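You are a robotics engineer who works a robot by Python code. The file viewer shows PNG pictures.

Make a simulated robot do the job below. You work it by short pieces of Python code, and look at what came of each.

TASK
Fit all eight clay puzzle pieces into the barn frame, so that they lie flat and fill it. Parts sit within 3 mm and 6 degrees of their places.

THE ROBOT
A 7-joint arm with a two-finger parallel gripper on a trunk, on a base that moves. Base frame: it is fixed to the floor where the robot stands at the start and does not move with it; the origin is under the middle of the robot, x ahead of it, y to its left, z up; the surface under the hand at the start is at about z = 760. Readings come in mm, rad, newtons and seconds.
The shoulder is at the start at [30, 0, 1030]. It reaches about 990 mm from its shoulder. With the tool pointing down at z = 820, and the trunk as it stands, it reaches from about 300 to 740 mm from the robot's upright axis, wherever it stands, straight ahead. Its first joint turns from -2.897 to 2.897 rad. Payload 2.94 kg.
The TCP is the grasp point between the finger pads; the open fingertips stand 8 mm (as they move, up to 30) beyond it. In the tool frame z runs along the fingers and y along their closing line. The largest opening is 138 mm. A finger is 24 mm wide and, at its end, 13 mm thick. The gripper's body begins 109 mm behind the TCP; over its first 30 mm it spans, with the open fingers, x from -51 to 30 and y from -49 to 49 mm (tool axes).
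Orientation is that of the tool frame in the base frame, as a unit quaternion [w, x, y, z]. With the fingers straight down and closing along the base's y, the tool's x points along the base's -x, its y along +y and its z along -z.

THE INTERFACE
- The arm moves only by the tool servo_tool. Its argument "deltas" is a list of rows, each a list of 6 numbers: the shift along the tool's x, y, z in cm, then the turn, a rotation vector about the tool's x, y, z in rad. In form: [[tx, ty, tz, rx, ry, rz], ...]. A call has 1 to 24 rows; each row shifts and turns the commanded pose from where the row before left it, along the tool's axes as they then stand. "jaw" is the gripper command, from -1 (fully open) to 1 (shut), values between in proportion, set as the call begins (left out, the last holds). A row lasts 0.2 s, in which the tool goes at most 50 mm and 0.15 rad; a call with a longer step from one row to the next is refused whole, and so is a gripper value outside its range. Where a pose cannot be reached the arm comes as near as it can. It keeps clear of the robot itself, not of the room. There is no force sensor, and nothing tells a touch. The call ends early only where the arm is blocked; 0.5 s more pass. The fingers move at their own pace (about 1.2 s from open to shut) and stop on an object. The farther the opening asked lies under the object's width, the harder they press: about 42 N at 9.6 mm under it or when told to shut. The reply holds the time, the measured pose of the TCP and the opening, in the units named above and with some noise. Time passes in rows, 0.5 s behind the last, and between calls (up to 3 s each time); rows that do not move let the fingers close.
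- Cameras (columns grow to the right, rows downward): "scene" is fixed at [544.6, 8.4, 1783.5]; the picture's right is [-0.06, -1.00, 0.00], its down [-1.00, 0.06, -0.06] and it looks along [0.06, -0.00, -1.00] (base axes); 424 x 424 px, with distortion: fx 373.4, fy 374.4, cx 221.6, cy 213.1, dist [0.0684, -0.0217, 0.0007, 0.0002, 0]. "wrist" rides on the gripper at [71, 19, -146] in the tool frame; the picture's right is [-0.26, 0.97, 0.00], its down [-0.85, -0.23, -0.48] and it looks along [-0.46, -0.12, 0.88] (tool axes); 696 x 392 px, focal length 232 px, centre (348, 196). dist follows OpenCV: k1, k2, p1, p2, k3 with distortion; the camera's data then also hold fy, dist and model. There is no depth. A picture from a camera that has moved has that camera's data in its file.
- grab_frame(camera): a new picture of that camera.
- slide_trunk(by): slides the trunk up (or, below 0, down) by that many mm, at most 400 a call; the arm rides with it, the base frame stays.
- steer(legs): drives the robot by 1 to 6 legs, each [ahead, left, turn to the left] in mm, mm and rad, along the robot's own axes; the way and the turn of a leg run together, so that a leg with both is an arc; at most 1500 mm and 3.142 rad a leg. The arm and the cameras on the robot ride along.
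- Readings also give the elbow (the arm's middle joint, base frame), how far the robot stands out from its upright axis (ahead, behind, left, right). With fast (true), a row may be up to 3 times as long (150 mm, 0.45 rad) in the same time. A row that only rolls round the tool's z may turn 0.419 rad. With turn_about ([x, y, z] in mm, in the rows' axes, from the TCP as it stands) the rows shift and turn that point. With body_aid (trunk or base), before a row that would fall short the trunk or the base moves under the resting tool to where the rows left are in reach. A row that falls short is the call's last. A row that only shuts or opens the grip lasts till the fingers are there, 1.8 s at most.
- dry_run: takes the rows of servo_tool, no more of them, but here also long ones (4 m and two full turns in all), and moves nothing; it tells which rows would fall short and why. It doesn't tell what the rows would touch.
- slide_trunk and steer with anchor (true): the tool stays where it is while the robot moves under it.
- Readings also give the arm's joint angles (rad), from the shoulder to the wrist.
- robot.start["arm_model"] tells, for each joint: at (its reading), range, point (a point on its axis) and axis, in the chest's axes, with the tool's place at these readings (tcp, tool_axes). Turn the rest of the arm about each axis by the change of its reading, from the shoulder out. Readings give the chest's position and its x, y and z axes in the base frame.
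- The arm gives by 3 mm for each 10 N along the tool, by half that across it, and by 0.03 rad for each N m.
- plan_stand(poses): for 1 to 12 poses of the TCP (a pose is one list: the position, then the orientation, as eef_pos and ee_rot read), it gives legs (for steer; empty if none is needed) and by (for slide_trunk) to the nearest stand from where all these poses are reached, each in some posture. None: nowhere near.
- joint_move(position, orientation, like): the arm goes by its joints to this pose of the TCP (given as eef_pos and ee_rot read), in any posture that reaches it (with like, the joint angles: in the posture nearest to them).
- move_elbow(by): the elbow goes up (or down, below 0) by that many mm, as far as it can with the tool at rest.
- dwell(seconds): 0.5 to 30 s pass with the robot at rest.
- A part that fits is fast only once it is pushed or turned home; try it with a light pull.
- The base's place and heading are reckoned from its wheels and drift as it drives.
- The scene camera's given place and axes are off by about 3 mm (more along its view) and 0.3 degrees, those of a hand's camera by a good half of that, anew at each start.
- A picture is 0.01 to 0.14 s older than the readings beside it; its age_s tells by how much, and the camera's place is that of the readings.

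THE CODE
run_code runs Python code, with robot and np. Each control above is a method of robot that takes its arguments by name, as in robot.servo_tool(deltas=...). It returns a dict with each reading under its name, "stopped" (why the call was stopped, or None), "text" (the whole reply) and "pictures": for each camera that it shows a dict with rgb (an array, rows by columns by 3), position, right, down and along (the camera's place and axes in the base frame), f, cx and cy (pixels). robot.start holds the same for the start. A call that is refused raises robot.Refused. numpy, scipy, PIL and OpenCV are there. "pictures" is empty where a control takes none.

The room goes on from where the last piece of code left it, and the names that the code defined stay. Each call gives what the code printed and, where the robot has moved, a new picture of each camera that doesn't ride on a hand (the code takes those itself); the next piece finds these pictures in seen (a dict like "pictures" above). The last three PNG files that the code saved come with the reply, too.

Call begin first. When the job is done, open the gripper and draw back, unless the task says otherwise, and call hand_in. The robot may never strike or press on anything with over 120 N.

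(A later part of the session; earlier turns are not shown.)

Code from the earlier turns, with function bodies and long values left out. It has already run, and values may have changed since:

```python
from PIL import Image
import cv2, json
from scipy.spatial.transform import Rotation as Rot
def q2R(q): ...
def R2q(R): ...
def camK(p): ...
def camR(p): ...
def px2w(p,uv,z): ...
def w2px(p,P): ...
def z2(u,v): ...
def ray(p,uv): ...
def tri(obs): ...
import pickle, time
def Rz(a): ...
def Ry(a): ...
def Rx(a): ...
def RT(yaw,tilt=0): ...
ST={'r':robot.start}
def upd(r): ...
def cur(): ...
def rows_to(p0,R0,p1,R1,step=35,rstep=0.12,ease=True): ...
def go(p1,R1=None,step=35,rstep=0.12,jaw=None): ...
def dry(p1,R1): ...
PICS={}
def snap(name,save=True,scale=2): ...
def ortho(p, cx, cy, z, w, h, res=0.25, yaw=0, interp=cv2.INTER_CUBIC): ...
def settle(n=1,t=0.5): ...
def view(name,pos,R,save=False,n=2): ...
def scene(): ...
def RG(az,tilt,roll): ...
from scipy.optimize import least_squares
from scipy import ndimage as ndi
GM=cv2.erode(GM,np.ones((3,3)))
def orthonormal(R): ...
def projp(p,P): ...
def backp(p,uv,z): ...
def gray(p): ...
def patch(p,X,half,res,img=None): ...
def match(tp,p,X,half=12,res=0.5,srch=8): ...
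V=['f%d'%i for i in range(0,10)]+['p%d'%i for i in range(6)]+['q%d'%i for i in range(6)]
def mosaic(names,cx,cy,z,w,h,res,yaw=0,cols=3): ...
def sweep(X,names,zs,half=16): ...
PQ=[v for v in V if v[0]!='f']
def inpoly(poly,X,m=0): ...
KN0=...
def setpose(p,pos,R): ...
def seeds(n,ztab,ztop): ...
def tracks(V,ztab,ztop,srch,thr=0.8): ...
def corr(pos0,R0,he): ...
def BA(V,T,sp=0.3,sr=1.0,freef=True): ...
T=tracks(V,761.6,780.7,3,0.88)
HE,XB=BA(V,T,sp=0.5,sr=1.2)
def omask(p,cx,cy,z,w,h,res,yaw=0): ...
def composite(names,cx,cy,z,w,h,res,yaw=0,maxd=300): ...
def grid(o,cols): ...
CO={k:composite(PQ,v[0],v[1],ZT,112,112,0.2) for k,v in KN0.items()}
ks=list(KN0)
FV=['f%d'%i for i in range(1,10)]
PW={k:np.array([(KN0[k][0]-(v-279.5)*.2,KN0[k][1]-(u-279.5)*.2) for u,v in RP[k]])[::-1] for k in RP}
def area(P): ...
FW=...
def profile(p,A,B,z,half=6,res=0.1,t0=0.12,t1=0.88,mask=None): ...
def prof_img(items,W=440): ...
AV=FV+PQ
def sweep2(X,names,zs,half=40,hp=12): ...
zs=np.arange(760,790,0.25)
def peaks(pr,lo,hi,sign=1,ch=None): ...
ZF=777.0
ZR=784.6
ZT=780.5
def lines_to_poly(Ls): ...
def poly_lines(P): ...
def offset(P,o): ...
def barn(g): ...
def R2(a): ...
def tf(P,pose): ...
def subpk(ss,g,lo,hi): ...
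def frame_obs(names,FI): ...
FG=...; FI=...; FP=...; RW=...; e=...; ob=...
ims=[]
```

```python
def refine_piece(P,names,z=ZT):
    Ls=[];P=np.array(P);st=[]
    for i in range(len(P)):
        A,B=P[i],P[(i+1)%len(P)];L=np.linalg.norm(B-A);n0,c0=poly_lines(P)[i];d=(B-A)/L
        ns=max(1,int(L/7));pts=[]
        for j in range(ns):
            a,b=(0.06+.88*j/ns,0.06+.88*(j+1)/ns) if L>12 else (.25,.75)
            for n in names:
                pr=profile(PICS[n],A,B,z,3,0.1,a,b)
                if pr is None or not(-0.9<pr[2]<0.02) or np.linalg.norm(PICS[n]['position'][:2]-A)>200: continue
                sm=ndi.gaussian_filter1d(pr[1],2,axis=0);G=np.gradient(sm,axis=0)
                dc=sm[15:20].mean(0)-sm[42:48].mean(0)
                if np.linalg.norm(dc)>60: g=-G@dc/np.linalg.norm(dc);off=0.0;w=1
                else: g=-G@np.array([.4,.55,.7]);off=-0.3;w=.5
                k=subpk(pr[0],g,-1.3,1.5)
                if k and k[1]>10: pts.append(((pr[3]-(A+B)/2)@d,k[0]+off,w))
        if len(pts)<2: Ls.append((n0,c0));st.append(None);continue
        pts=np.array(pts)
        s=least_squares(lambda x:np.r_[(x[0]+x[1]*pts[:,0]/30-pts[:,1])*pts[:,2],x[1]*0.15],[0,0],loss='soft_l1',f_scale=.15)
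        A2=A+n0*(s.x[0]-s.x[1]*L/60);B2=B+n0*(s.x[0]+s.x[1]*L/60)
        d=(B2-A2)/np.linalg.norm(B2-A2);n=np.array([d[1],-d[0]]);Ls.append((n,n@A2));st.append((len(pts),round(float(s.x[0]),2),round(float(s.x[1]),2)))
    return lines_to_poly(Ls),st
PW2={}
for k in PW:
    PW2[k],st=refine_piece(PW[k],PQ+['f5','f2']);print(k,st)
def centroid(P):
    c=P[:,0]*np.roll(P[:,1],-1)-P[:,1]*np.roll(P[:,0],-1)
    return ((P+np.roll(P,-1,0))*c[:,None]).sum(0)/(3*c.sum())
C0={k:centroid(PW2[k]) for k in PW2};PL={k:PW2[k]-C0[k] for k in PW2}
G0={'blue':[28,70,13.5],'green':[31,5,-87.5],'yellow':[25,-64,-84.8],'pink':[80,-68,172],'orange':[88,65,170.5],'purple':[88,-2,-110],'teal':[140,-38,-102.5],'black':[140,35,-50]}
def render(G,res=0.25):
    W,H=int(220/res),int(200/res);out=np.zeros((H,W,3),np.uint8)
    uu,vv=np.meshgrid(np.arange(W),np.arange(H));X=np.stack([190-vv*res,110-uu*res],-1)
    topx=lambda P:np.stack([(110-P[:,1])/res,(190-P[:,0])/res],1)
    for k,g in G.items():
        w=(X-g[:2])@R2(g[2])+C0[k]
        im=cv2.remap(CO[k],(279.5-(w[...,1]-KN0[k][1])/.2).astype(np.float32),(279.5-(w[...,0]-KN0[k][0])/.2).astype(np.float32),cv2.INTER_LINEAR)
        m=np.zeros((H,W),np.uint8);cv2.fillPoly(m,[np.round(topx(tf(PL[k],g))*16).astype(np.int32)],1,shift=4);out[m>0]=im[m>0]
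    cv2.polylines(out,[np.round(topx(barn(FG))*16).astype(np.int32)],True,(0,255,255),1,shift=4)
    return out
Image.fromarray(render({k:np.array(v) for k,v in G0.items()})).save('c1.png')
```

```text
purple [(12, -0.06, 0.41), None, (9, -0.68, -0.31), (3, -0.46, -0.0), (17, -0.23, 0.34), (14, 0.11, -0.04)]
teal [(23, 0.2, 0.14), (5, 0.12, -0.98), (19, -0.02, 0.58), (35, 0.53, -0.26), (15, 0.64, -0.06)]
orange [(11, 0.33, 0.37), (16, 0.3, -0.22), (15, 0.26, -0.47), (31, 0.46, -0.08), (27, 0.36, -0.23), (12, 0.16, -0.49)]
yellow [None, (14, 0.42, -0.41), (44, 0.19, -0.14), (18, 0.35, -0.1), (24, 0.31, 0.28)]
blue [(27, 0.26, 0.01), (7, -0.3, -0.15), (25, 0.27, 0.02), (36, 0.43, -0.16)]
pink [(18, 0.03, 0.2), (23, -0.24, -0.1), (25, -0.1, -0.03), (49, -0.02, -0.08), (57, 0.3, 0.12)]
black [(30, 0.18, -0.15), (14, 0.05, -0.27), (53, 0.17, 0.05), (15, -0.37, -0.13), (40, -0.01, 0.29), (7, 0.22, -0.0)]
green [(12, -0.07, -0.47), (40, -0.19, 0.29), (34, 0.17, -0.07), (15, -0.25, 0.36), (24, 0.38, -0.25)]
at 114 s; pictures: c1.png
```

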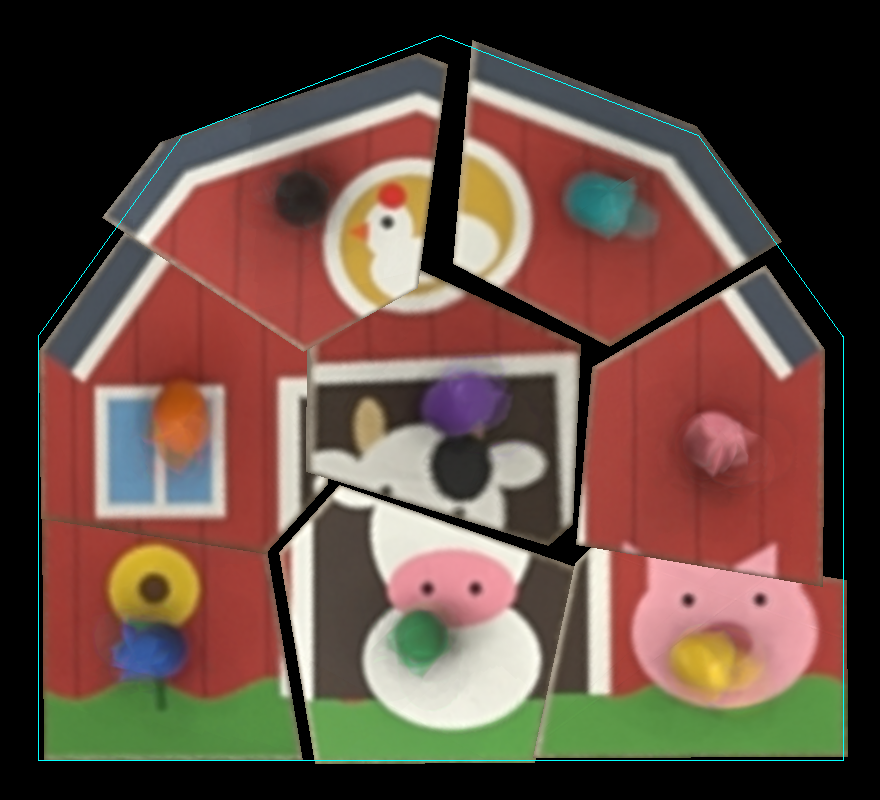

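```python
def edges(P): return [(P[i],P[(i+1)%len(P)]) for i in range(len(P))]
Gp={k:np.array(v,float) for k,v in G0.items()};Gp['purple']=np.array([86,-4,-112.]);Gp['pink'][:2]=(81,-71)
def pairs(G,tol=9):
    W={k:tf(PL[k],G[k]) for k in G};out=[]
    for k in W:
        for i,(A,B) in enumerate(edges(W[k])):
            d=(B-A)/np.linalg.norm(B-A);best=None
            for m in list(W)+['F']:
                if m==k: continue
                for j,(C,D) in enumerate(edges(W[m]) if m!='F' else [(b,a) for a,b in edges(barn(FG))]):
                    e=(D-C)/np.linalg.norm(D-C)
                    if d@e>-np.cos(np.radians(14)): continue
                    M=(A+B)/2;t=np.clip((M-C)@e,0,np.linalg.norm(D-C));ds=np.linalg.norm(M-C-t*e)
                    if ds<tol and (best is None or ds<best[0]): best=(ds,m,j)
            if best: out.append((k,i,best[1],best[2]))
            else: print('no pair',k,i)
    return out
def gaps(G,PR):
    W={k:tf(PL[k],G[k]) for k in G};L={k:poly_lines(W[k]) for k in W};L['F']=[(-n,-c) for n,c in poly_lines(barn(FG))]
    return np.array([[L[m][j][0]@X-L[m][j][1] for X in edges(W[k])[i]] for k,i,m,j in PR])
def solve_layout():
  global Gp,PR
  for it in range(2):
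    PR=pairs(Gp);isF=np.array([p[2]=='F' for p in PR])
    wl=np.array([min(1,np.linalg.norm(np.subtract(*edges(PL[k])[i]))/25) for k,i,m,j in PR])
    def res(x):
        G={k:x[3*i:3*i+3] for i,k in enumerate(ks)}
        return np.r_[((gaps(G,PR)-np.where(isF,x[24],x[25])[:,None])*(wl*np.where(isF,1,.71))[:,None]).ravel(),(x[24]-x[25])*1]
    s=least_squares(res,np.r_[np.concatenate([Gp[k] for k in ks]),1,1],loss='soft_l1',f_scale=.3)
    Gp={k:s.x[3*i:3*i+3].copy() for i,k in enumerate(ks)}
  print(np.round(s.x[24:],2).tolist())
  for pr,g in zip(PR,gaps(Gp,PR)): print(pr,np.round(g,1),end='; ')
solve_layout()
print(Gp)
Image.fromarray(render(Gp,0.2)).save('c1.png')
# side views of knobs
def crop(p,X,half=30,sc=6):
    u,v=projp(p,X);M=np.array([[1/sc,0,u-half],[0,1/sc,v-half]])
    return cv2.warpAffine(p['rgb'],M,(2*half*sc,2*half*sc),flags=cv2.INTER_CUBIC|cv2.WARP_INVERSE_MAP)
Image.fromarray(grid([crop(PICS[n],[*C0[k],793]) for n,k in [('f2','pink'),('f5','black'),('p2','green'),('p0','blue'),('q2','green'),('p2','yellow')]],3)).save('c2.png')
```

```text
[0.85, 0.79]
('purple', 0, 'black', 3) [1.5 0.7]; ('purple', 1, 'orange', 0) [0.3 0.3]; ('purple', 2, 'green', 4) [1.  0.8]; ('purple', 3, 'yellow', 0) [1.  0.2]; ('purple', 4, 'pink', 2) [0.6 0.6]; ('purple', 5, 'teal', 2) [0.5 1. ]; ('teal', 0, 'F', 3) [0.9 0.7]; ('teal', 1, 'black', 4) [0.6 1. ]; ('teal', 2, 'purple', 5) [1.  0.5]; ('teal', 3, 'pink', 1) [0.8 0.8]; ('teal', 4, 'F', 2) [0.7 1. ]; ('orange', 0, 'purple', 1) [0.3 0.3]; ('orange', 1, 'black', 2) [0.6 0.9]; ('orange', 2, 'F', 5) [1.  0.7]; ('orange', 3, 'F', 6) [0.5 0.5]; ('orange', 4, 'blue', 2) [0.6 0.7]; ('orange', 5, 'green', 0) [1.  0.9]; ('yellow', 0, 'purple', 3) [0.2 1.1]; ('yellow', 1, 'green', 3) [1.  0.9]; ('yellow', 2, 'F', 0) [0.9 0.9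]; ('yellow', 3, 'F', 1) [1.  0.9]; ('yellow', 4, 'pink', 3) [0.8 0.8]; ('blue', 0, 'F', 0) [0.9 0.6]; ('blue', 1, 'green', 1) [0.7 1. ]; ('blue', 2, 'orange', 4) [0.7 0.6]; ('blue', 3, 'F', 6) [0.8 1. ]; ('pink', 0, 'F', 2) [0.9 0.9]; ('pink', 1, 'teal', 3) [0.8 0.8]; ('pink', 2, 'purple', 4) [0.6 0.6]; ('pink', 3, 'yellow', 4) [0.8 0.8]; ('pink', 4, 'F', 1) [0.6 0.5]; ('black', 0, 'F', 4) [0.8 1. ]; ('black', 1, 'F', 5) [1. 1.]; ('black', 2, 'orange', 1) [0.9 0.6]; ('black', 3, 'purple', 0) [0.7 1.5]; ('black', 4, 'teal', 1) [1.  0.6]; ('black', 5, 'F', 3) [0.5 0.9]; ('green', 0, 'orange', 5) [0.9 1. ]; ('green', 1, 'blue', 1) [1.  0.7]; ('green', 2, 'F', 0) [1.1 1. ]; ('green', 3, 'yellow', 1) [0.9 1. ]; ('green', 4, 'purple', 2) [0.8 1. ]; {'purple': array([  85.7,   -8.1, -112.6]), 'teal': array([ 137.2,  -37.7, -102.9]), 'orange': array([ 90.6,  65.1, 170. ]), 'yellow': array([ 25. , -62.1, -85.1]), 'blue': array([28.8, 70.4, 13.3]), 'pink': array([ 82.1, -72.3, 172.3]), 'black': array([142.4,  28.2, -47.8]), 'green': array([ 32.7,   7.9, -87.8])}
at 114 s; pictures: c1.png, c2.png
```

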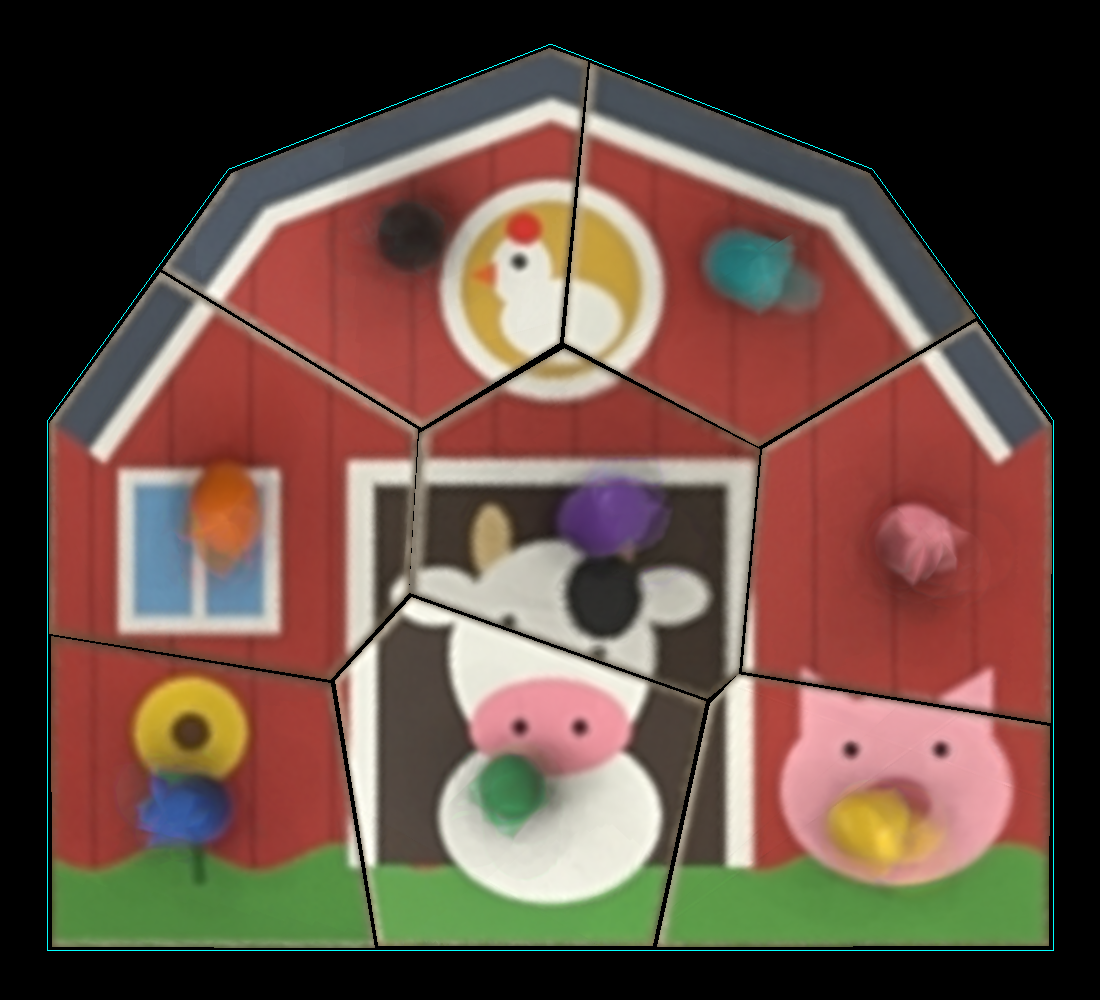

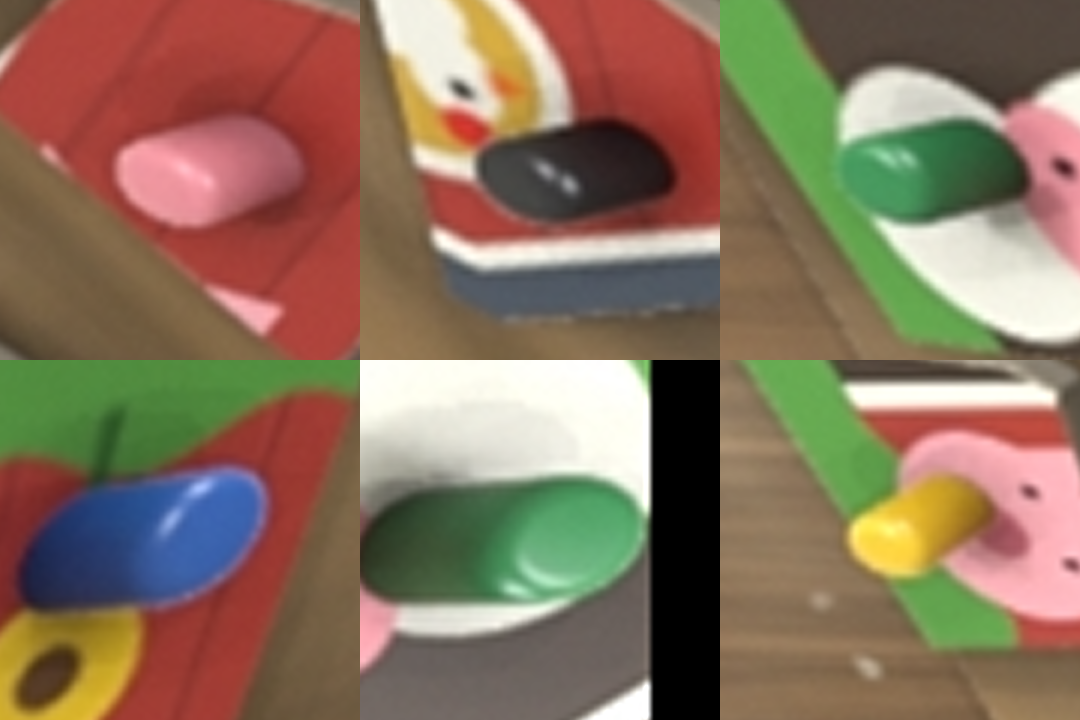

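```python
def crop_draw(p,X,curves,half=30,sc=6):
    im=crop(p,X,half,sc).copy();u,v=projp(p,X)
    for c in curves:
        q=(projp(p,c)-[u-half,v-half])*sc
        cv2.polylines(im,[np.round(q*16).astype(np.int32)],True,(0,255,255),1,cv2.LINE_AA,4)
    return im
th=np.linspace(0,2*np.pi,40)
def circ(c,r,z): return np.c_[c[0]+r*np.cos(th),c[1]+r*np.sin(th),z+0*th]
L=[('f2','pink'),('f5','black'),('p2','green'),('p0','blue'),('q2','orange'),('p2','yellow'),('q2','teal'),('q5','teal'),('q3','purple'),('p0','purple'),('q5','green'),('p2','blue')]
Image.fromarray(grid([crop_draw(PICS[n],[*C0[k],790],[circ(C0[k],7,ZT),circ(C0[k],7,ZT+18),circ(C0[k],5,ZT+20)],half=25,sc=7) for n,k in L],4)).save('c2.png')
go([700,-110,900],RT(60))
go([560,-200,900],RT(-20))
def jawv(mm): return float(np.clip(1-2*mm/138.1,-1,1))
def grip(mm,extra=0):
    r=upd(robot.servo_tool(deltas=[[0]*6]*(1+extra),jaw=jawv(mm)));return r['opening']
ims=[]
for mm in (60,32,14,0):
    print(mm,grip(mm));p=snap('g%d'%mm,save=False)
    ims.append(cv2.resize(p['rgb'][110:330,228:468],None,fx=3,fy=3,interpolation=cv2.INTER_CUBIC))
Image.fromarray(grid(ims,2)).save('c1.png')
```

```text
60 59.8
32 32.0
14 14.6
0 0.0
at 122 s; pictures: scene, c2.png, c1.png
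```

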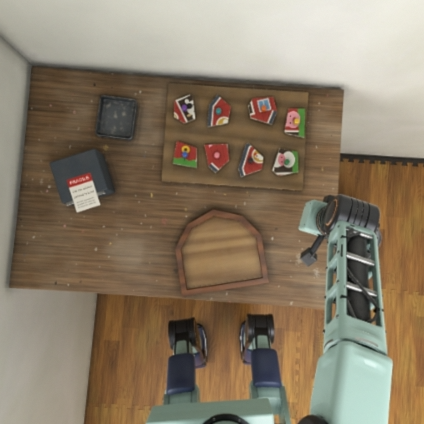

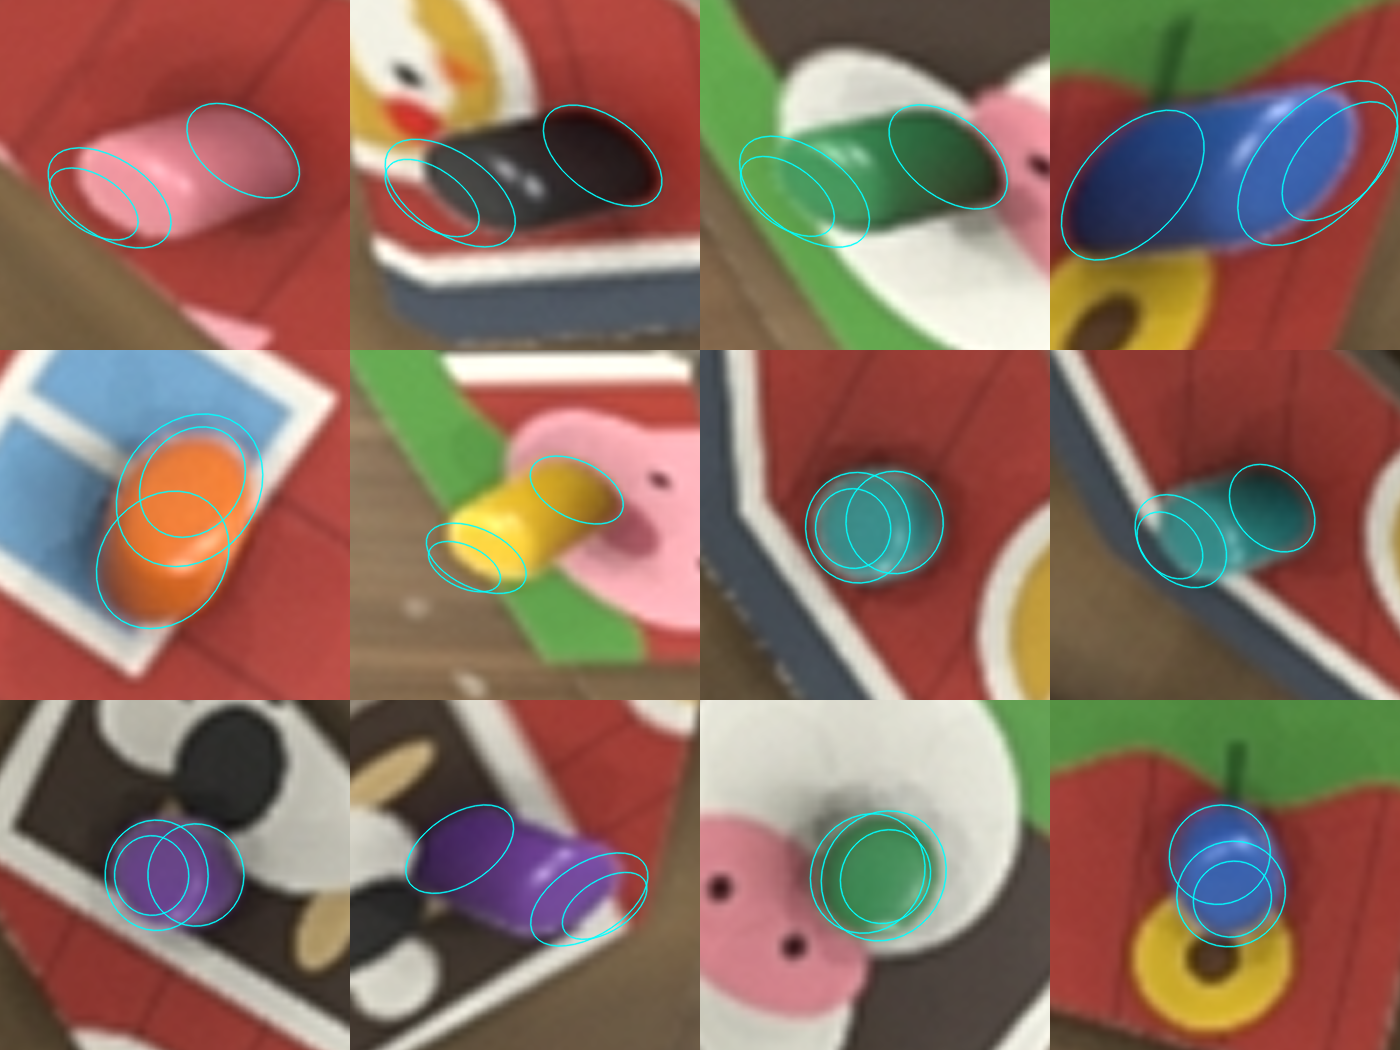

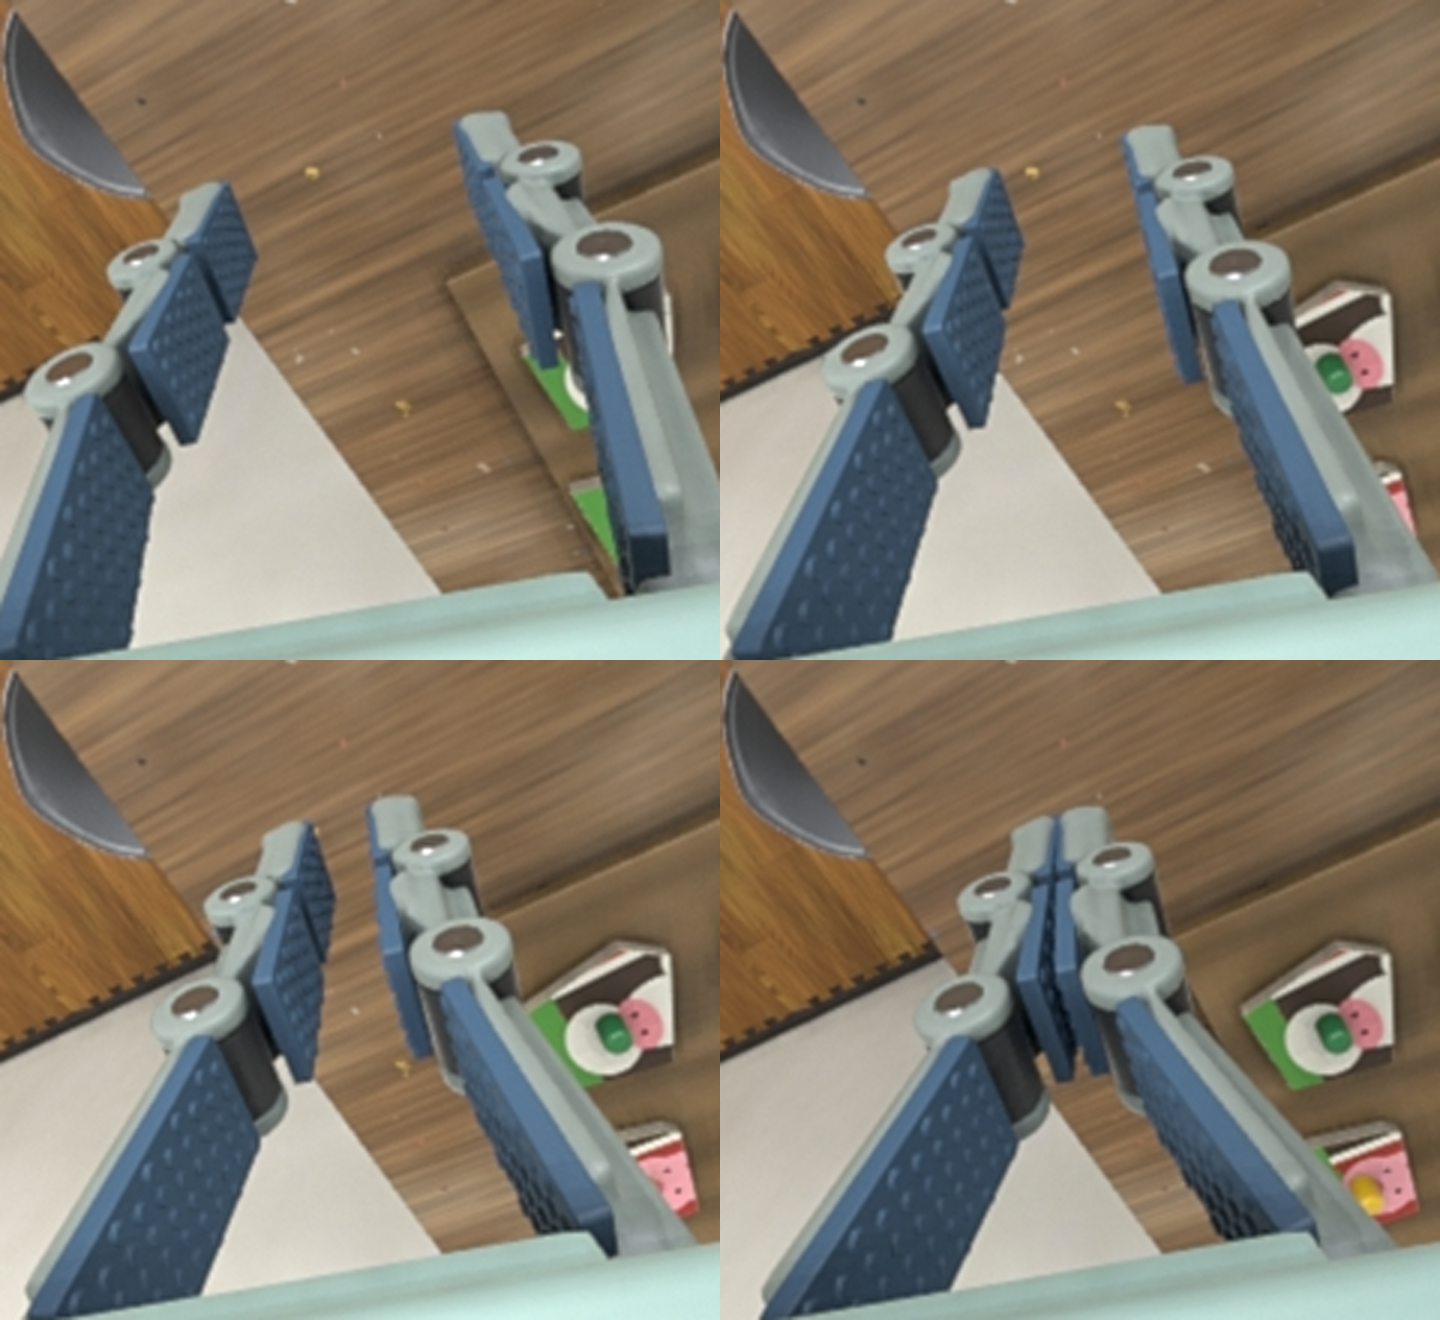

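```python
ts=[];Rs=[]
for n in V:
    p=PICS[n];Rm=p['Rm'];ts.append(Rm.T@(p['pos0']-p['pm']));Rs.append(Rm.T@p['R0'])
tC0=np.mean(ts,0);RC0=Rot.from_matrix(np.array(Rs)).mean().as_matrix();print(tC0,np.std(ts,0))
tC,RC=corr(tC0,RC0,HE);FOC=232.2+HE[6];print(tC)
TC={'position':tC,'right':RC[:,0],'down':RC[:,1],'along':RC[:,2],'f':FOC,'cx':348.,'cy':196.}
def hit(uv,ax,val):
    v=RC@np.array([(uv[0]-348)/FOC,(uv[1]-196)/FOC,1]);return tC+v*(val-tC[ax])/v[ax]
c3=lambda u,v:(228+(u+.5)/3-.5,110+(v+.5)/3-.5)
print('open',hit((498/2-.25,389/2-.25),1,-69),hit((526/2-.25,440/2-.25),1,-69),hit((884/2-.25,291/2-.25),1,69),hit((885/2-.25,348/2-.25),1,69))
print('60',hit(c3(228,183),1,-29.9),hit(c3(258,257),1,-29.9))
print('32',hit(c3(277,169),1,-16),hit(c3(304,245),1,-16))
print('14',hit(c3(312,162),1,-7.3),hit(c3(335,240),1,-7.3))
for x in (10,11,12): print(x,hit(c3(228,183),0,x),hit(c3(277,169),0,x),hit(c3(312,162),0,x),hit(c3(366,146),0,x),hit(c3(335,154),0,x))
ims=[]
for n,o in (('g60',59.8),('g32',32),('g14',14.6),('g0',0)):
    im=cv2.resize(PICS[n]['rgb'][135:215,285:395],None,fx=6,fy=6,interpolation=cv2.INTER_CUBIC)
    for z,col in ((8,(255,255,0)),(20,(0,255,0)),(30,(255,0,0))):
        for sg in (-1,1):
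            q=(projp(TC,[[11,sg*o/2,z],[-11,sg*o/2,z]])-[285,135]+.5)*6-.5
            cv2.polylines(im,[np.round(q*16).astype(np.int32)],False,col,1,cv2.LINE_AA,4)
    ims.append(im)
Image.fromarray(grid(ims,2)).save('c1.png')
```

```text
[  70.6   19.4 -145.2] [0.9 0.8 0.7]
[  69.8   22.3 -144.9]
open [ 11.5 -69.    5.5] [-12.  -69.    5.8] [12.6 69.   2. ] [-9.6 69.   6. ]
60 [ 11.4 -29.9  25.8] [-12.  -29.9  26.7]
32 [ 12.1 -16.   24.7] [-10.9 -16.   25. ]
14 [10.4 -7.3 28.1] [-11.5  -7.3  24.5]
10 [ 10.  -31.2  29.9] [ 10.  -17.4  30.8] [10.  -7.5 29.2] [10.   7.3 30.6] [10.  -1.2 30.7]
11 [ 11.  -30.3  27. ] [ 11.  -16.7  27.9] [11.  -7.  26.3] [11.   7.5 27.7] [11.  -0.8 27.8]
12 [ 12.  -29.4  24. ] [ 12.  -16.1  25. ] [12.  -6.5 23.3] [12.   7.8 24.8] [12.  -0.4 24.9]
at 122 s; pictures: c1.png
```

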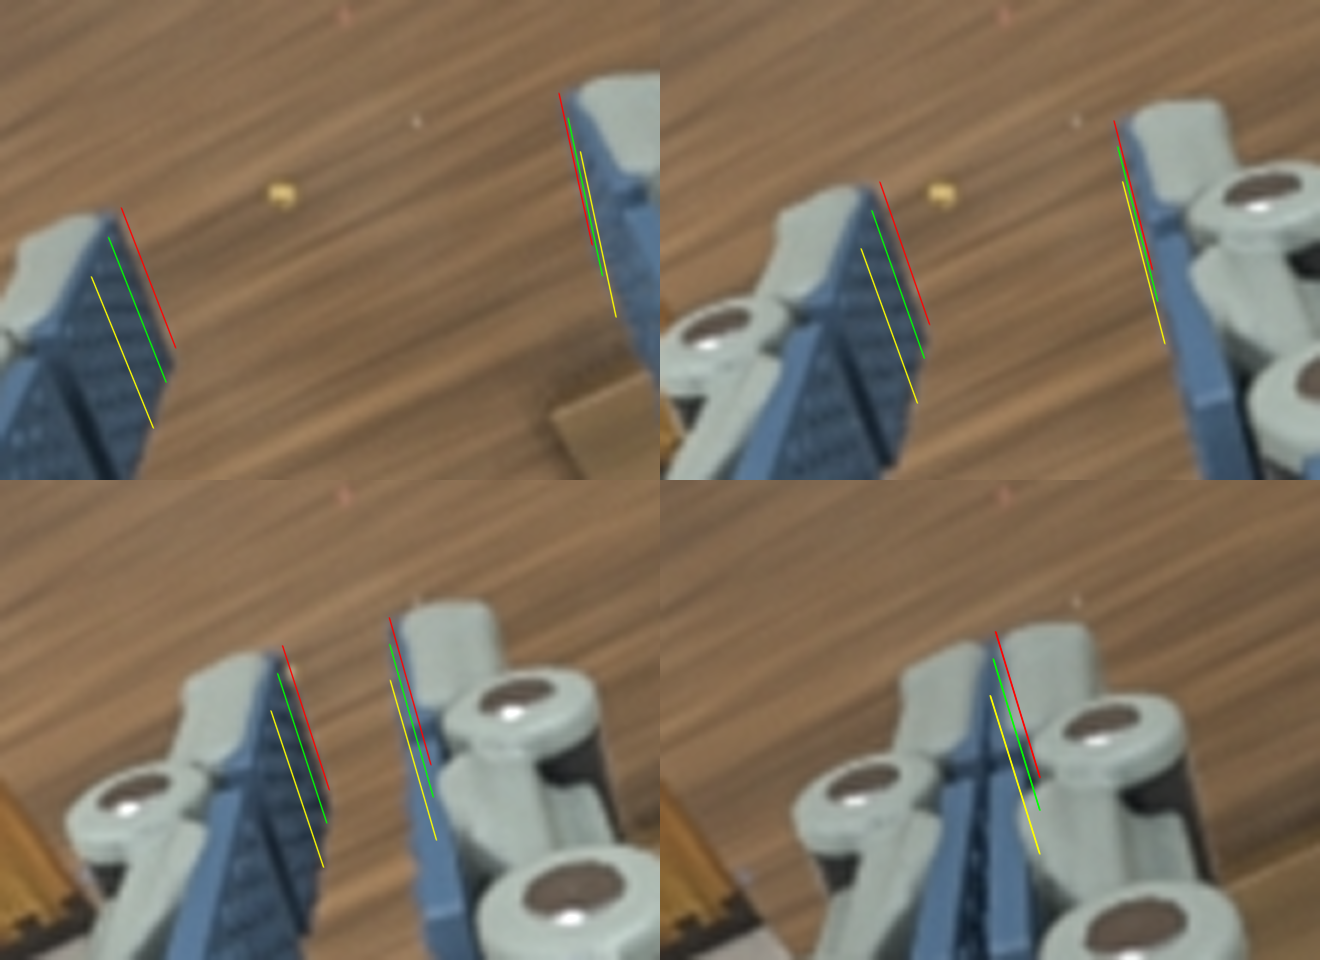

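```python
E1=[];E2=[]
for n in V:
    p=PICS[n]
    a,Ra=corr(p['pos0'],p['R0'],HE); b=p['pm']+p['Rm']@tC;Rb=p['Rm']@RC
    E1.append(np.r_[p['position']-a,1e3*Rot.from_matrix(camR(p)@Ra.T).as_rotvec()]);E2.append(np.r_[p['position']-b,1e3*Rot.from_matrix(camR(p)@Rb.T).as_rotvec()])
    print(n,E1[-1],E2[-1],p['Rm'].T@(p['pos0']-p['pm']))
print(np.round(np.std(E1,0),2).tolist(),np.round(np.std(E2,0),2).tolist())
```

```text
f0 [ 0.4  0.2  0.5 -0.2 -0.5  1. ] [-0.6 -0.9  0.1  2.4 -1.  -0.4] [  71.6   18.3 -144.9]
f1 [-0.8 -0.4 -0.4 -1.8 -0.4  1.8] [ 0.7 -0.   0.1 -1.   0.7  0.7] [  69.1   19.7 -145.7]
f2 [-0.6 -0.4 -0.1 -0.2  0.4 -0.3] [-0.4  0.1 -0.7  0.7 -0.2  2.6] [  70.1   19.3 -144.6]
f3 [ 0.7 -0.  -0.9 -0.5  0.   1.5] [ 0.4 -0.1  1.  -0.7 -1.6 -1. ] [  70.9   19.3 -147.1]
f4 [-0.2 -0.5  0.2 -0.6 -0.  -1. ] [ 0.   0.   1.1 -1.6 -1.2  0.7] [  70.3   19.8 -146.2]
f5 [-0.1  0.2  0.5  0.3 -0.1 -0.6] [ 0.4 -1.5  0.8 -0.8  0.3  1.1] [  72.2   18.6 -145.5]
f6 [-0.1 -0.   0.5  0.9 -0.8 -0.4] [ 0.3  0.6  0.1 -0.8 -0.8  1. ] [  70.7   18.6 -144.9]
f7 [ 0.3  0.3  0.6  1.2 -0.4  1. ] [ 0.1  1.1  1.1 -3.   0.8 -0.9] [  70.    19.9 -145.8]
f8 [ 0.   0.6 -0.4  0.4  0.1  0.8] [-0.7  1.1 -0.7 -2.  -2.3  0.1] [  71.4   18.9 -144.9]
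f9 [ 0.4 -0.5  0.8 -0.7  0.1  0.5] [-0.5  0.3  0.3 -0.5 -2.3 -1.9] [  70.7   18.2 -144.7]
p0 [-0.3  0.2 -0.9  0.1 -0.1  0.7] [-0.4 -0.2 -1.1  0.9 -1.3  1.3] [  70.6   18.9 -145. ]
p1 [ 0.1 -0.6 -0.4 -0.1 -0.6  0.5] [-0.2  0.8 -0.  -2.6  0.6 -2.4] [  71.    20.8 -145.6]
p2 [ 0.1  0.5  0.9  1.   0.7 -0.2] [-0.7  1.1 -0.3 -0.6 -0.1  1.9] [  71.3   20.1 -144.1]
p3 [ 1.3 -0.6 -0.2  0.7 -0.8 -0.2] [ 0.2  0.1 -0.4 -0.4 -0.4 -1.4] [  70.1   20.5 -145. ]
p4 [-0.7 -0.1  0.1 -0.1  1.  -1.2] [-0.1  0.  -0.3  1.   0.3  1.9] [  70.4   18.8 -144.9]
p5 [-0.4  0.1  0.8  1.3  0.7 -0.5] [-0.1 -0.3  0.1 -0.7  2.  -1.2] [  70.9   19.  -144.6]
q0 [-0.4  0.5 -0.4 -0.6 -0.3 -0.9] [ 0.2  0.1  0.4 -0.5  0.4  1.8] [  71.5   19.1 -145.7]
q1 [-0.2 -0.   0.2 -1.  -0.  -1.9] [ 0.   1.6 -1.1 -0.2  1.4 -1. ] [  69.4   18.3 -144.1]
q2 [ 0.7  0.7 -0.5  0.4 -2.   0.3] [-1.1 -0.4  0.4  0.1 -1.6 -1.2] [  70.1   21.  -146.7]
q3 [ 0.4  0.2  0.2  0.8 -1.2 -0.4] [ 0.5 -0.3  0.2  1.4  0.  -1.5] [  71.    19.8 -145.2]
q4 [-1.   0.2 -0.7  0.2  1.6 -1. ] [ 0.3 -0.7 -0.5  2.3  1.9  0.1] [  72.2   19.6 -145.3]
q5 [ 0.4 -0.7 -0.4 -1.8 -0.2 -0. ] [-1.4  0.7 -1.2 -1.7 -2.1  0.3] [  68.2   19.6 -144.8]
[0.53, 0.4, 0.54, 0.85, 0.74, 0.91] [0.53, 0.72, 0.67, 1.36, 1.24, 1.38]
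at 122 s; pictures: none, as the robot has not moved
```

```python
# ---- masks for partly shut fingers: project a simple outline, widened with the opening
def jawmask(o):
    M=np.ones((392,696),np.uint8)
    cv2.fillPoly(M,[(np.array([(150,784),(200,730),(330,700),(420,665),(850,592),(865,610),(1060,585),(1100,585),(1150,620),(1295,784)])/2).astype(np.int32)],0)
    L=np.array([(315,158),(338,215),(336,300),(318,425),(290,470),(262,480),(235,700),(-40,700),(60,560),(150,420),(145,340),(205,300),(200,225),(255,205),(258,180)])
    Rr=np.array([(365,142),(392,132),(420,135),(425,165),(470,175),(482,262),(515,290),(530,335),(720,620),(720,700),(560,700),(440,440),(405,395),(378,320),(364,200)])
    dd=(o-14.6)/2
    for P,sg in ((L,-1),(Rr,1)):
        Q=np.stack([228+P[:,0]/3,110+P[:,1]/3],1)+sg*dd*np.array([1.3,-0.3])*(1+np.clip((P[:,1:2]-200)/1200,0,.3))
        cv2.fillPoly(M,[np.round(Q).astype(np.int32)],0)
    return cv2.erode(M,np.ones((5,5)))
# ---- landmarks on the table
def hidden(p,X,FIpoly):
    # is the table point X hidden by (or near) the frame, seen from p
    O=offset(FIpoly,15+7)
    Y=X+(p['position']-X)*((ZR-X[2])/(p['position'][2]-X[2]))
    return inpoly(O,X) or inpoly(O,Y)
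LM=[]
for X,(X0,ob) in zip(XB,T):
    if X0[2]<770 and abs(X[2]-761.5)<0.9:
        ob=[(n,uv) for n,uv in ob if np.linalg.norm(projp(PICS[n],X)-uv)<0.3]
        if len(ob)>=3: LM.append((X,[n for n,_ in ob]))
print(len(LM))
def shot(name=None):
    r=robot.grab_frame(camera='wrist');p=r['pictures']['wrist']
    p['pos0']=np.array(p['position']);p['R0']=orthonormal(camR(p));p['pm'],p['Rm']=cur();p['open']=ST['r']['opening']
    a,Ra=corr(p['pos0'],p['R0'],HE);b=p['pm']+p['Rm']@tC;Rb=p['Rm']@RC
    setpose(p,0.6*a+0.4*b,orthonormal(0.7*Ra+0.3*Rb));p['f']=FOC
    p['mask']=GM if p['open']>130 else jawmask(p['open'])
    if name: PICS[name]=p
    return p
def localize(p,verbose=False):
    pos0=p['position'].copy();R0=camR(p).copy()
    for srch in (6,3):
        Xs=[];U=[]
        for X,ns in LM:
            if np.linalg.norm(X-p['position'])>400: continue
            c=(X-p['position'])@camR(p)
            if c[2]<50: continue
            uv=projp(p,X)
            if not(8<uv[0]<688 and 8<uv[1]<384) or hidden(p,X,FI): continue
            ns=sorted([n for n in ns if PICS[n] is not p],key=lambda n:np.linalg.norm(PICS[n]['position']-X))[:3]
            tp=np.mean([(lambda a:(a-a.mean())/a.std())(patch(PICS[n],X,10,0.5)[0]) for n in ns],0).astype(np.float32)
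            m=match(tp,p,X,10,0.5,srch)
            if m and m[1]>0.85: Xs.append(X);U.append(projp(p,m[0]))
        if len(Xs)<4: p['nlm']=len(Xs);return p
        Xs=np.array(Xs);U=np.array(U)
        def res(x):
            R=Rot.from_rotvec(x[3:]*1e-3).as_matrix()@R0;c=(Xs-pos0-x[:3])@R
            return np.r_[((FOC*c[:,:2]/c[:,2:]+[348,196]-U)/0.12).ravel(),x[:3]/0.6,x[3:]/1.2]
        s=least_squares(res,np.zeros(6),loss='soft_l1',f_scale=1.5)
        setpose(p,pos0+s.x[:3],Rot.from_rotvec(s.x[3:]*1e-3).as_matrix()@R0)
    p['nlm']=len(Xs);p['lerr']=float(np.median(np.abs(s.fun[:-6]))*.12)
    if verbose: print('loc',len(Xs),round(p['lerr'],3),s.x)
    return p
def toolpose(p):
    R=camR(p)@RC.T;return p['position']-R@tC,R
def frame_pose(p,F0=None):
    x=np.array(FP if F0 is None else F0,float)
    for it in range(2):
        ob=frame_obs([p],tf(barn(FG),x))
        if PLACED: ob=[o for o in ob if o[0]==0]
        def res(x):
            L=poly_lines(tf(barn(FG),x))
            return np.array([L[i][0]@X-L[i][1]-(RW+0.29*s+EB[0][i] if k==0 else EB[1][i]) for k,i,X,s,n in ob])
        s=least_squares(res,x,loss='soft_l1',f_scale=.12);x=s.x
    return x,len(ob),float(np.median(np.abs(s.fun)))
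EB=[[0.18,-0.23,0.04,-0.06,0.15,-0.06,-0.07],[-0.2,0.08,0.04,-0.1,-0.07,-0.04,0.08]]
PLACED={}
np.set_printoptions(precision=2)
for n in FV:
    q={k:v for k,v in PICS[n].items()};q['position']=q['position']+np.random.randn(3)*.4
    t0=time.time();localize(q);print(n,q['nlm'],q['position']-PICS[n]['position'],frame_pose(q),round(time.time()-t0,1))
im=[]
for n,o in (('g32',32),('g14',14.6)):
    a=PICS[n]['rgb'].copy();a[jawmask(o)==0]//=2;im.append(cv2.resize(a[100:392,150:550],None,fx=2,fy=2))
Image.fromarray(np.hstack(im)).save('c1.png')
```

```text
92
f1 41 [-0.1   0.   -0.02] (array([420.08,   9.03,   5.09]), 17, 0.1442495229378187) 0.8
f2 32 [ 0.01 -0.04 -0.04] (array([419.85,   8.77,   5.31]), 16, 0.03985143923165424) 0.6
f3 49 [ 0.06 -0.05  0.02] (array([420.05,   8.85,   5.23]), 32, 0.0745707750249112) 1.0
f4 47 [ 0.04 -0.06  0.02] (array([420.14,   8.86,   5.32]), 29, 0.06567188326194809) 0.9
f5 21 [ 0.17 -0.07  0.04] (array([419.94,   8.75,   5.37]), 25, 0.07282013595910541) 0.6
f6 19 [-0.05 -0.13 -0.  ] (array([419.91,   8.77,   5.28]), 19, 0.07157307706496568) 0.6
f7 8 [ 0.1   0.19 -0.08] (array([419.83,   8.89,   5.26]), 23, 0.08853330252440728) 0.5
f8 32 [-0.37  0.1  -0.09] (array([420.09,   8.79,   5.24]), 25, 0.12961191632559554) 0.7
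f9 35 [-0.04 -0.11  0.06] (array([419.96,   8.74,   5.28]), 26, 0.0683201626612879) 0.7
at 122 s; pictures: c1.png
```

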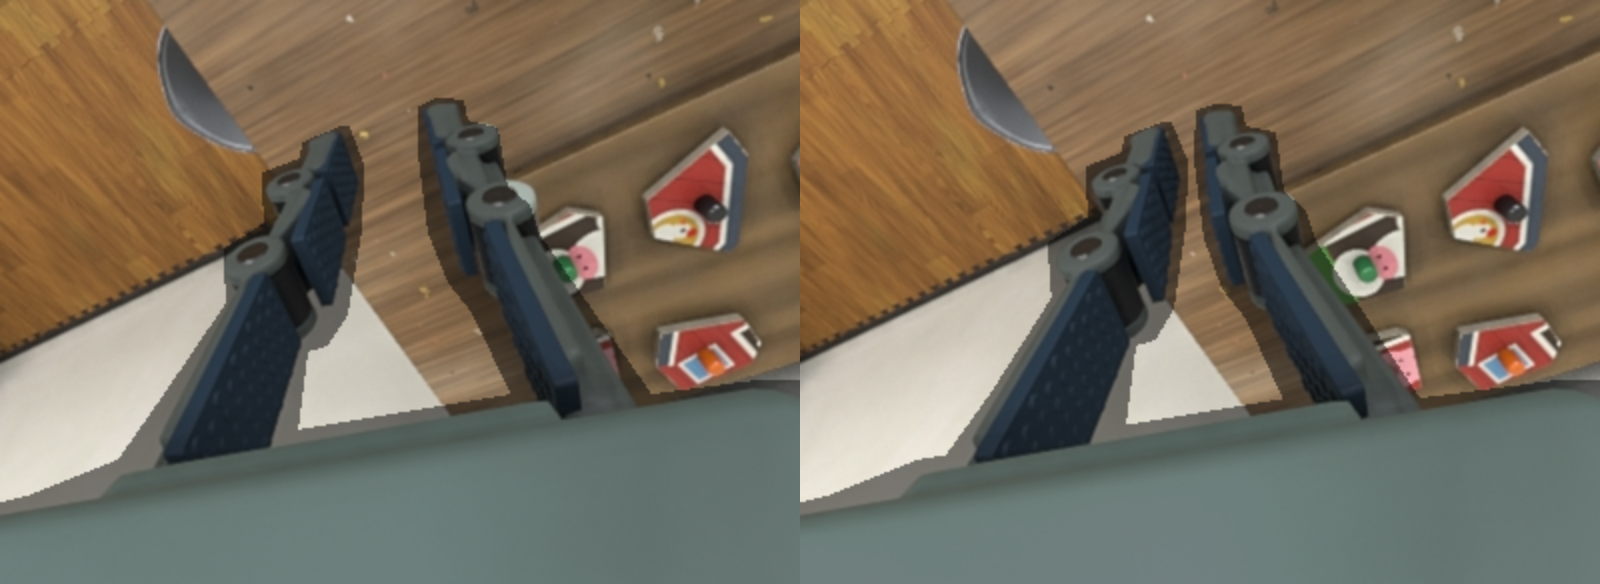

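```python
def jawmask(o):
    M=np.ones((392,696),np.uint8)
    cv2.fillPoly(M,[(np.array([(150,784),(200,730),(330,700),(420,665),(850,592),(865,610),(1060,585),(1100,585),(1150,620),(1295,784)])/2).astype(np.int32)],0)
    L=np.array([(315,158),(338,215),(336,300),(318,425),(290,470),(262,480),(235,700),(-40,700),(60,560),(150,420),(145,340),(205,300),(200,225),(255,205),(258,180)])
    Rr=np.array([(365,142),(392,132),(420,135),(425,165),(470,175),(484,245),(525,265),(540,335),(720,620),(720,700),(560,700),(440,440),(405,395),(378,320),(364,200)])
    dd=(o-14.6)/2
    for P,sg in ((L,-1),(Rr,1)):
        Q=np.stack([228+P[:,0]/3,110+P[:,1]/3],1)+sg*dd*np.array([1.3,-0.3])*(1+np.clip((P[:,1:2]-200)/600,0,.3))
        cv2.fillPoly(M,[np.round(Q).astype(np.int32)],0)
    return cv2.erode(M,np.ones((5,5)))
grip(32)
go([520,0,900],RT(10)); go([500,40,850],RT(10))
def look(name=None):
    p=localize(shot(name));P_,R_=toolpose(p);return p,P_,R_
def ang(R,R0): return np.degrees(Rot.from_matrix(R@R0.T).as_rotvec())
def rel(d,rz=0,n=1,Rc=None):
    # small world-frame shift d (mm) and turn rz (deg) of the commanded pose
    R=cur()[1] if Rc is None else Rc
    rows=rows_to(np.zeros(3),R,np.array(d,float),Rz(rz)@R,step=max(np.linalg.norm(d)/n+1e-6,1e-3),rstep=0.1)
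    return upd(robot.servo_tool(deltas=rows))
p,Pa,Ra=look();print(Pa,ang(Ra,RT(10)),p['nlm'])
for d,rz in [((0,0,0),0),((0,0,0),0),((0,0,0),0),((.3,0,0),0),((0,.3,0),0),((-.3,0,0),0),((0,-.3,0),0),((0,0,0),.3),((0,0,-10),0),((0,0,-10),0),((0,0,0),0),((1,0,0),0),((0,1,0),0),((0,0,10),0),((0,0,-10),0)]:
    rel(d,rz);p,Pb,Rb=look();print(d,rz,'->',Pb-Pa,ang(Rb,Ra),p['nlm'],'read',cur()[0]-Pb);Pa,Ra=Pb,Rb
upd(robot.dwell(seconds=2));p,Pb,Rb=look();print(Pb-Pa,ang(Rb,Ra))
```

```text
[500.29  40.78 852.76] [-0.03  0.14 -0.19] 60
(0, 0, 0) 0 -> [-0.11  0.09 -0.06] [0.09 0.02 0.03] 62 read [ 0.12  0.23 -1.  ]
(0, 0, 0) 0 -> [ 0.06 -0.01  0.12] [0.03 0.01 0.  ] 62 read [ 0.16  0.24 -1.02]
(0, 0, 0) 0 -> [ 0.06 -0.08  0.05] [0.01 0.01 0.  ] 63 read [ 0.11  0.33 -1.07]
(0.3, 0, 0) 0 -> [ 1.09 -0.07 -1.09] [-0.01  0.01 -0.01] 61 read [ 0.22  0.69 -0.68]
(0, 0.3, 0) 0 -> [-1.16  0.04  0.13] [-0.   -0.04  0.01] 63 read [-0.32 -0.55 -0.12]
(-0.3, 0, 0) 0 -> [ 0.   -0.99  0.  ] [-0.    0.    0.01] 63 read [-0.62  0.14 -0.32]
(0, -0.3, 0) 0 -> [-0.04  0.04  0.01] [-0.   -0.   -0.01] 63 read [-0.59  0.1  -0.33]
(0, 0, 0) 0.3 -> [0.06 0.   0.02] [ 0.   -0.    0.27] 62 read [-0.64  0.2  -0.35]
(0, 0, -10) 0 -> [  0.2    0.09 -11.07] [0.04 0.1  0.23] 64 read [-0.04  0.12  1.02]
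(0, 0, -10) 0 -> [ -0.4    0.04 -10.09] [-0.04  0.    0.02] 60 read [-0.65 -0.22  0.41]
(0, 0, 0) 0 -> [ 0.01 -0.05  0.3 ] [-0.01 -0.07 -0.01] 59 read [-0.55 -0.26  0.41]
(1, 0, 0) 0 -> [ 0.92 -0.09  0.04] [ 0.   -0.01 -0.01] 59 read [-0.38 -0.27  0.17]
(0, 1, 0) 0 -> [ 0.01  1.09 -0.04] [ 0. -0.  0.] 59 read [ 0.42 -1.06  0.41]
(0, 0, 10) 0 -> [-0.88  0.03 11.  ] [ 0.02 -0.08 -0.02] 64 read [-0.31  1.51  0.31]
(0, 0, -10) 0 -> [ -0.62  -1.14 -11.56] [-0.01  0.09  0.03] 59 read [ 0.52  0.45 -0.83]
[ 0.31 -0.18  0.2 ] [ 0.   -0.03 -0.01]
at 134 s; pictures: scene
```

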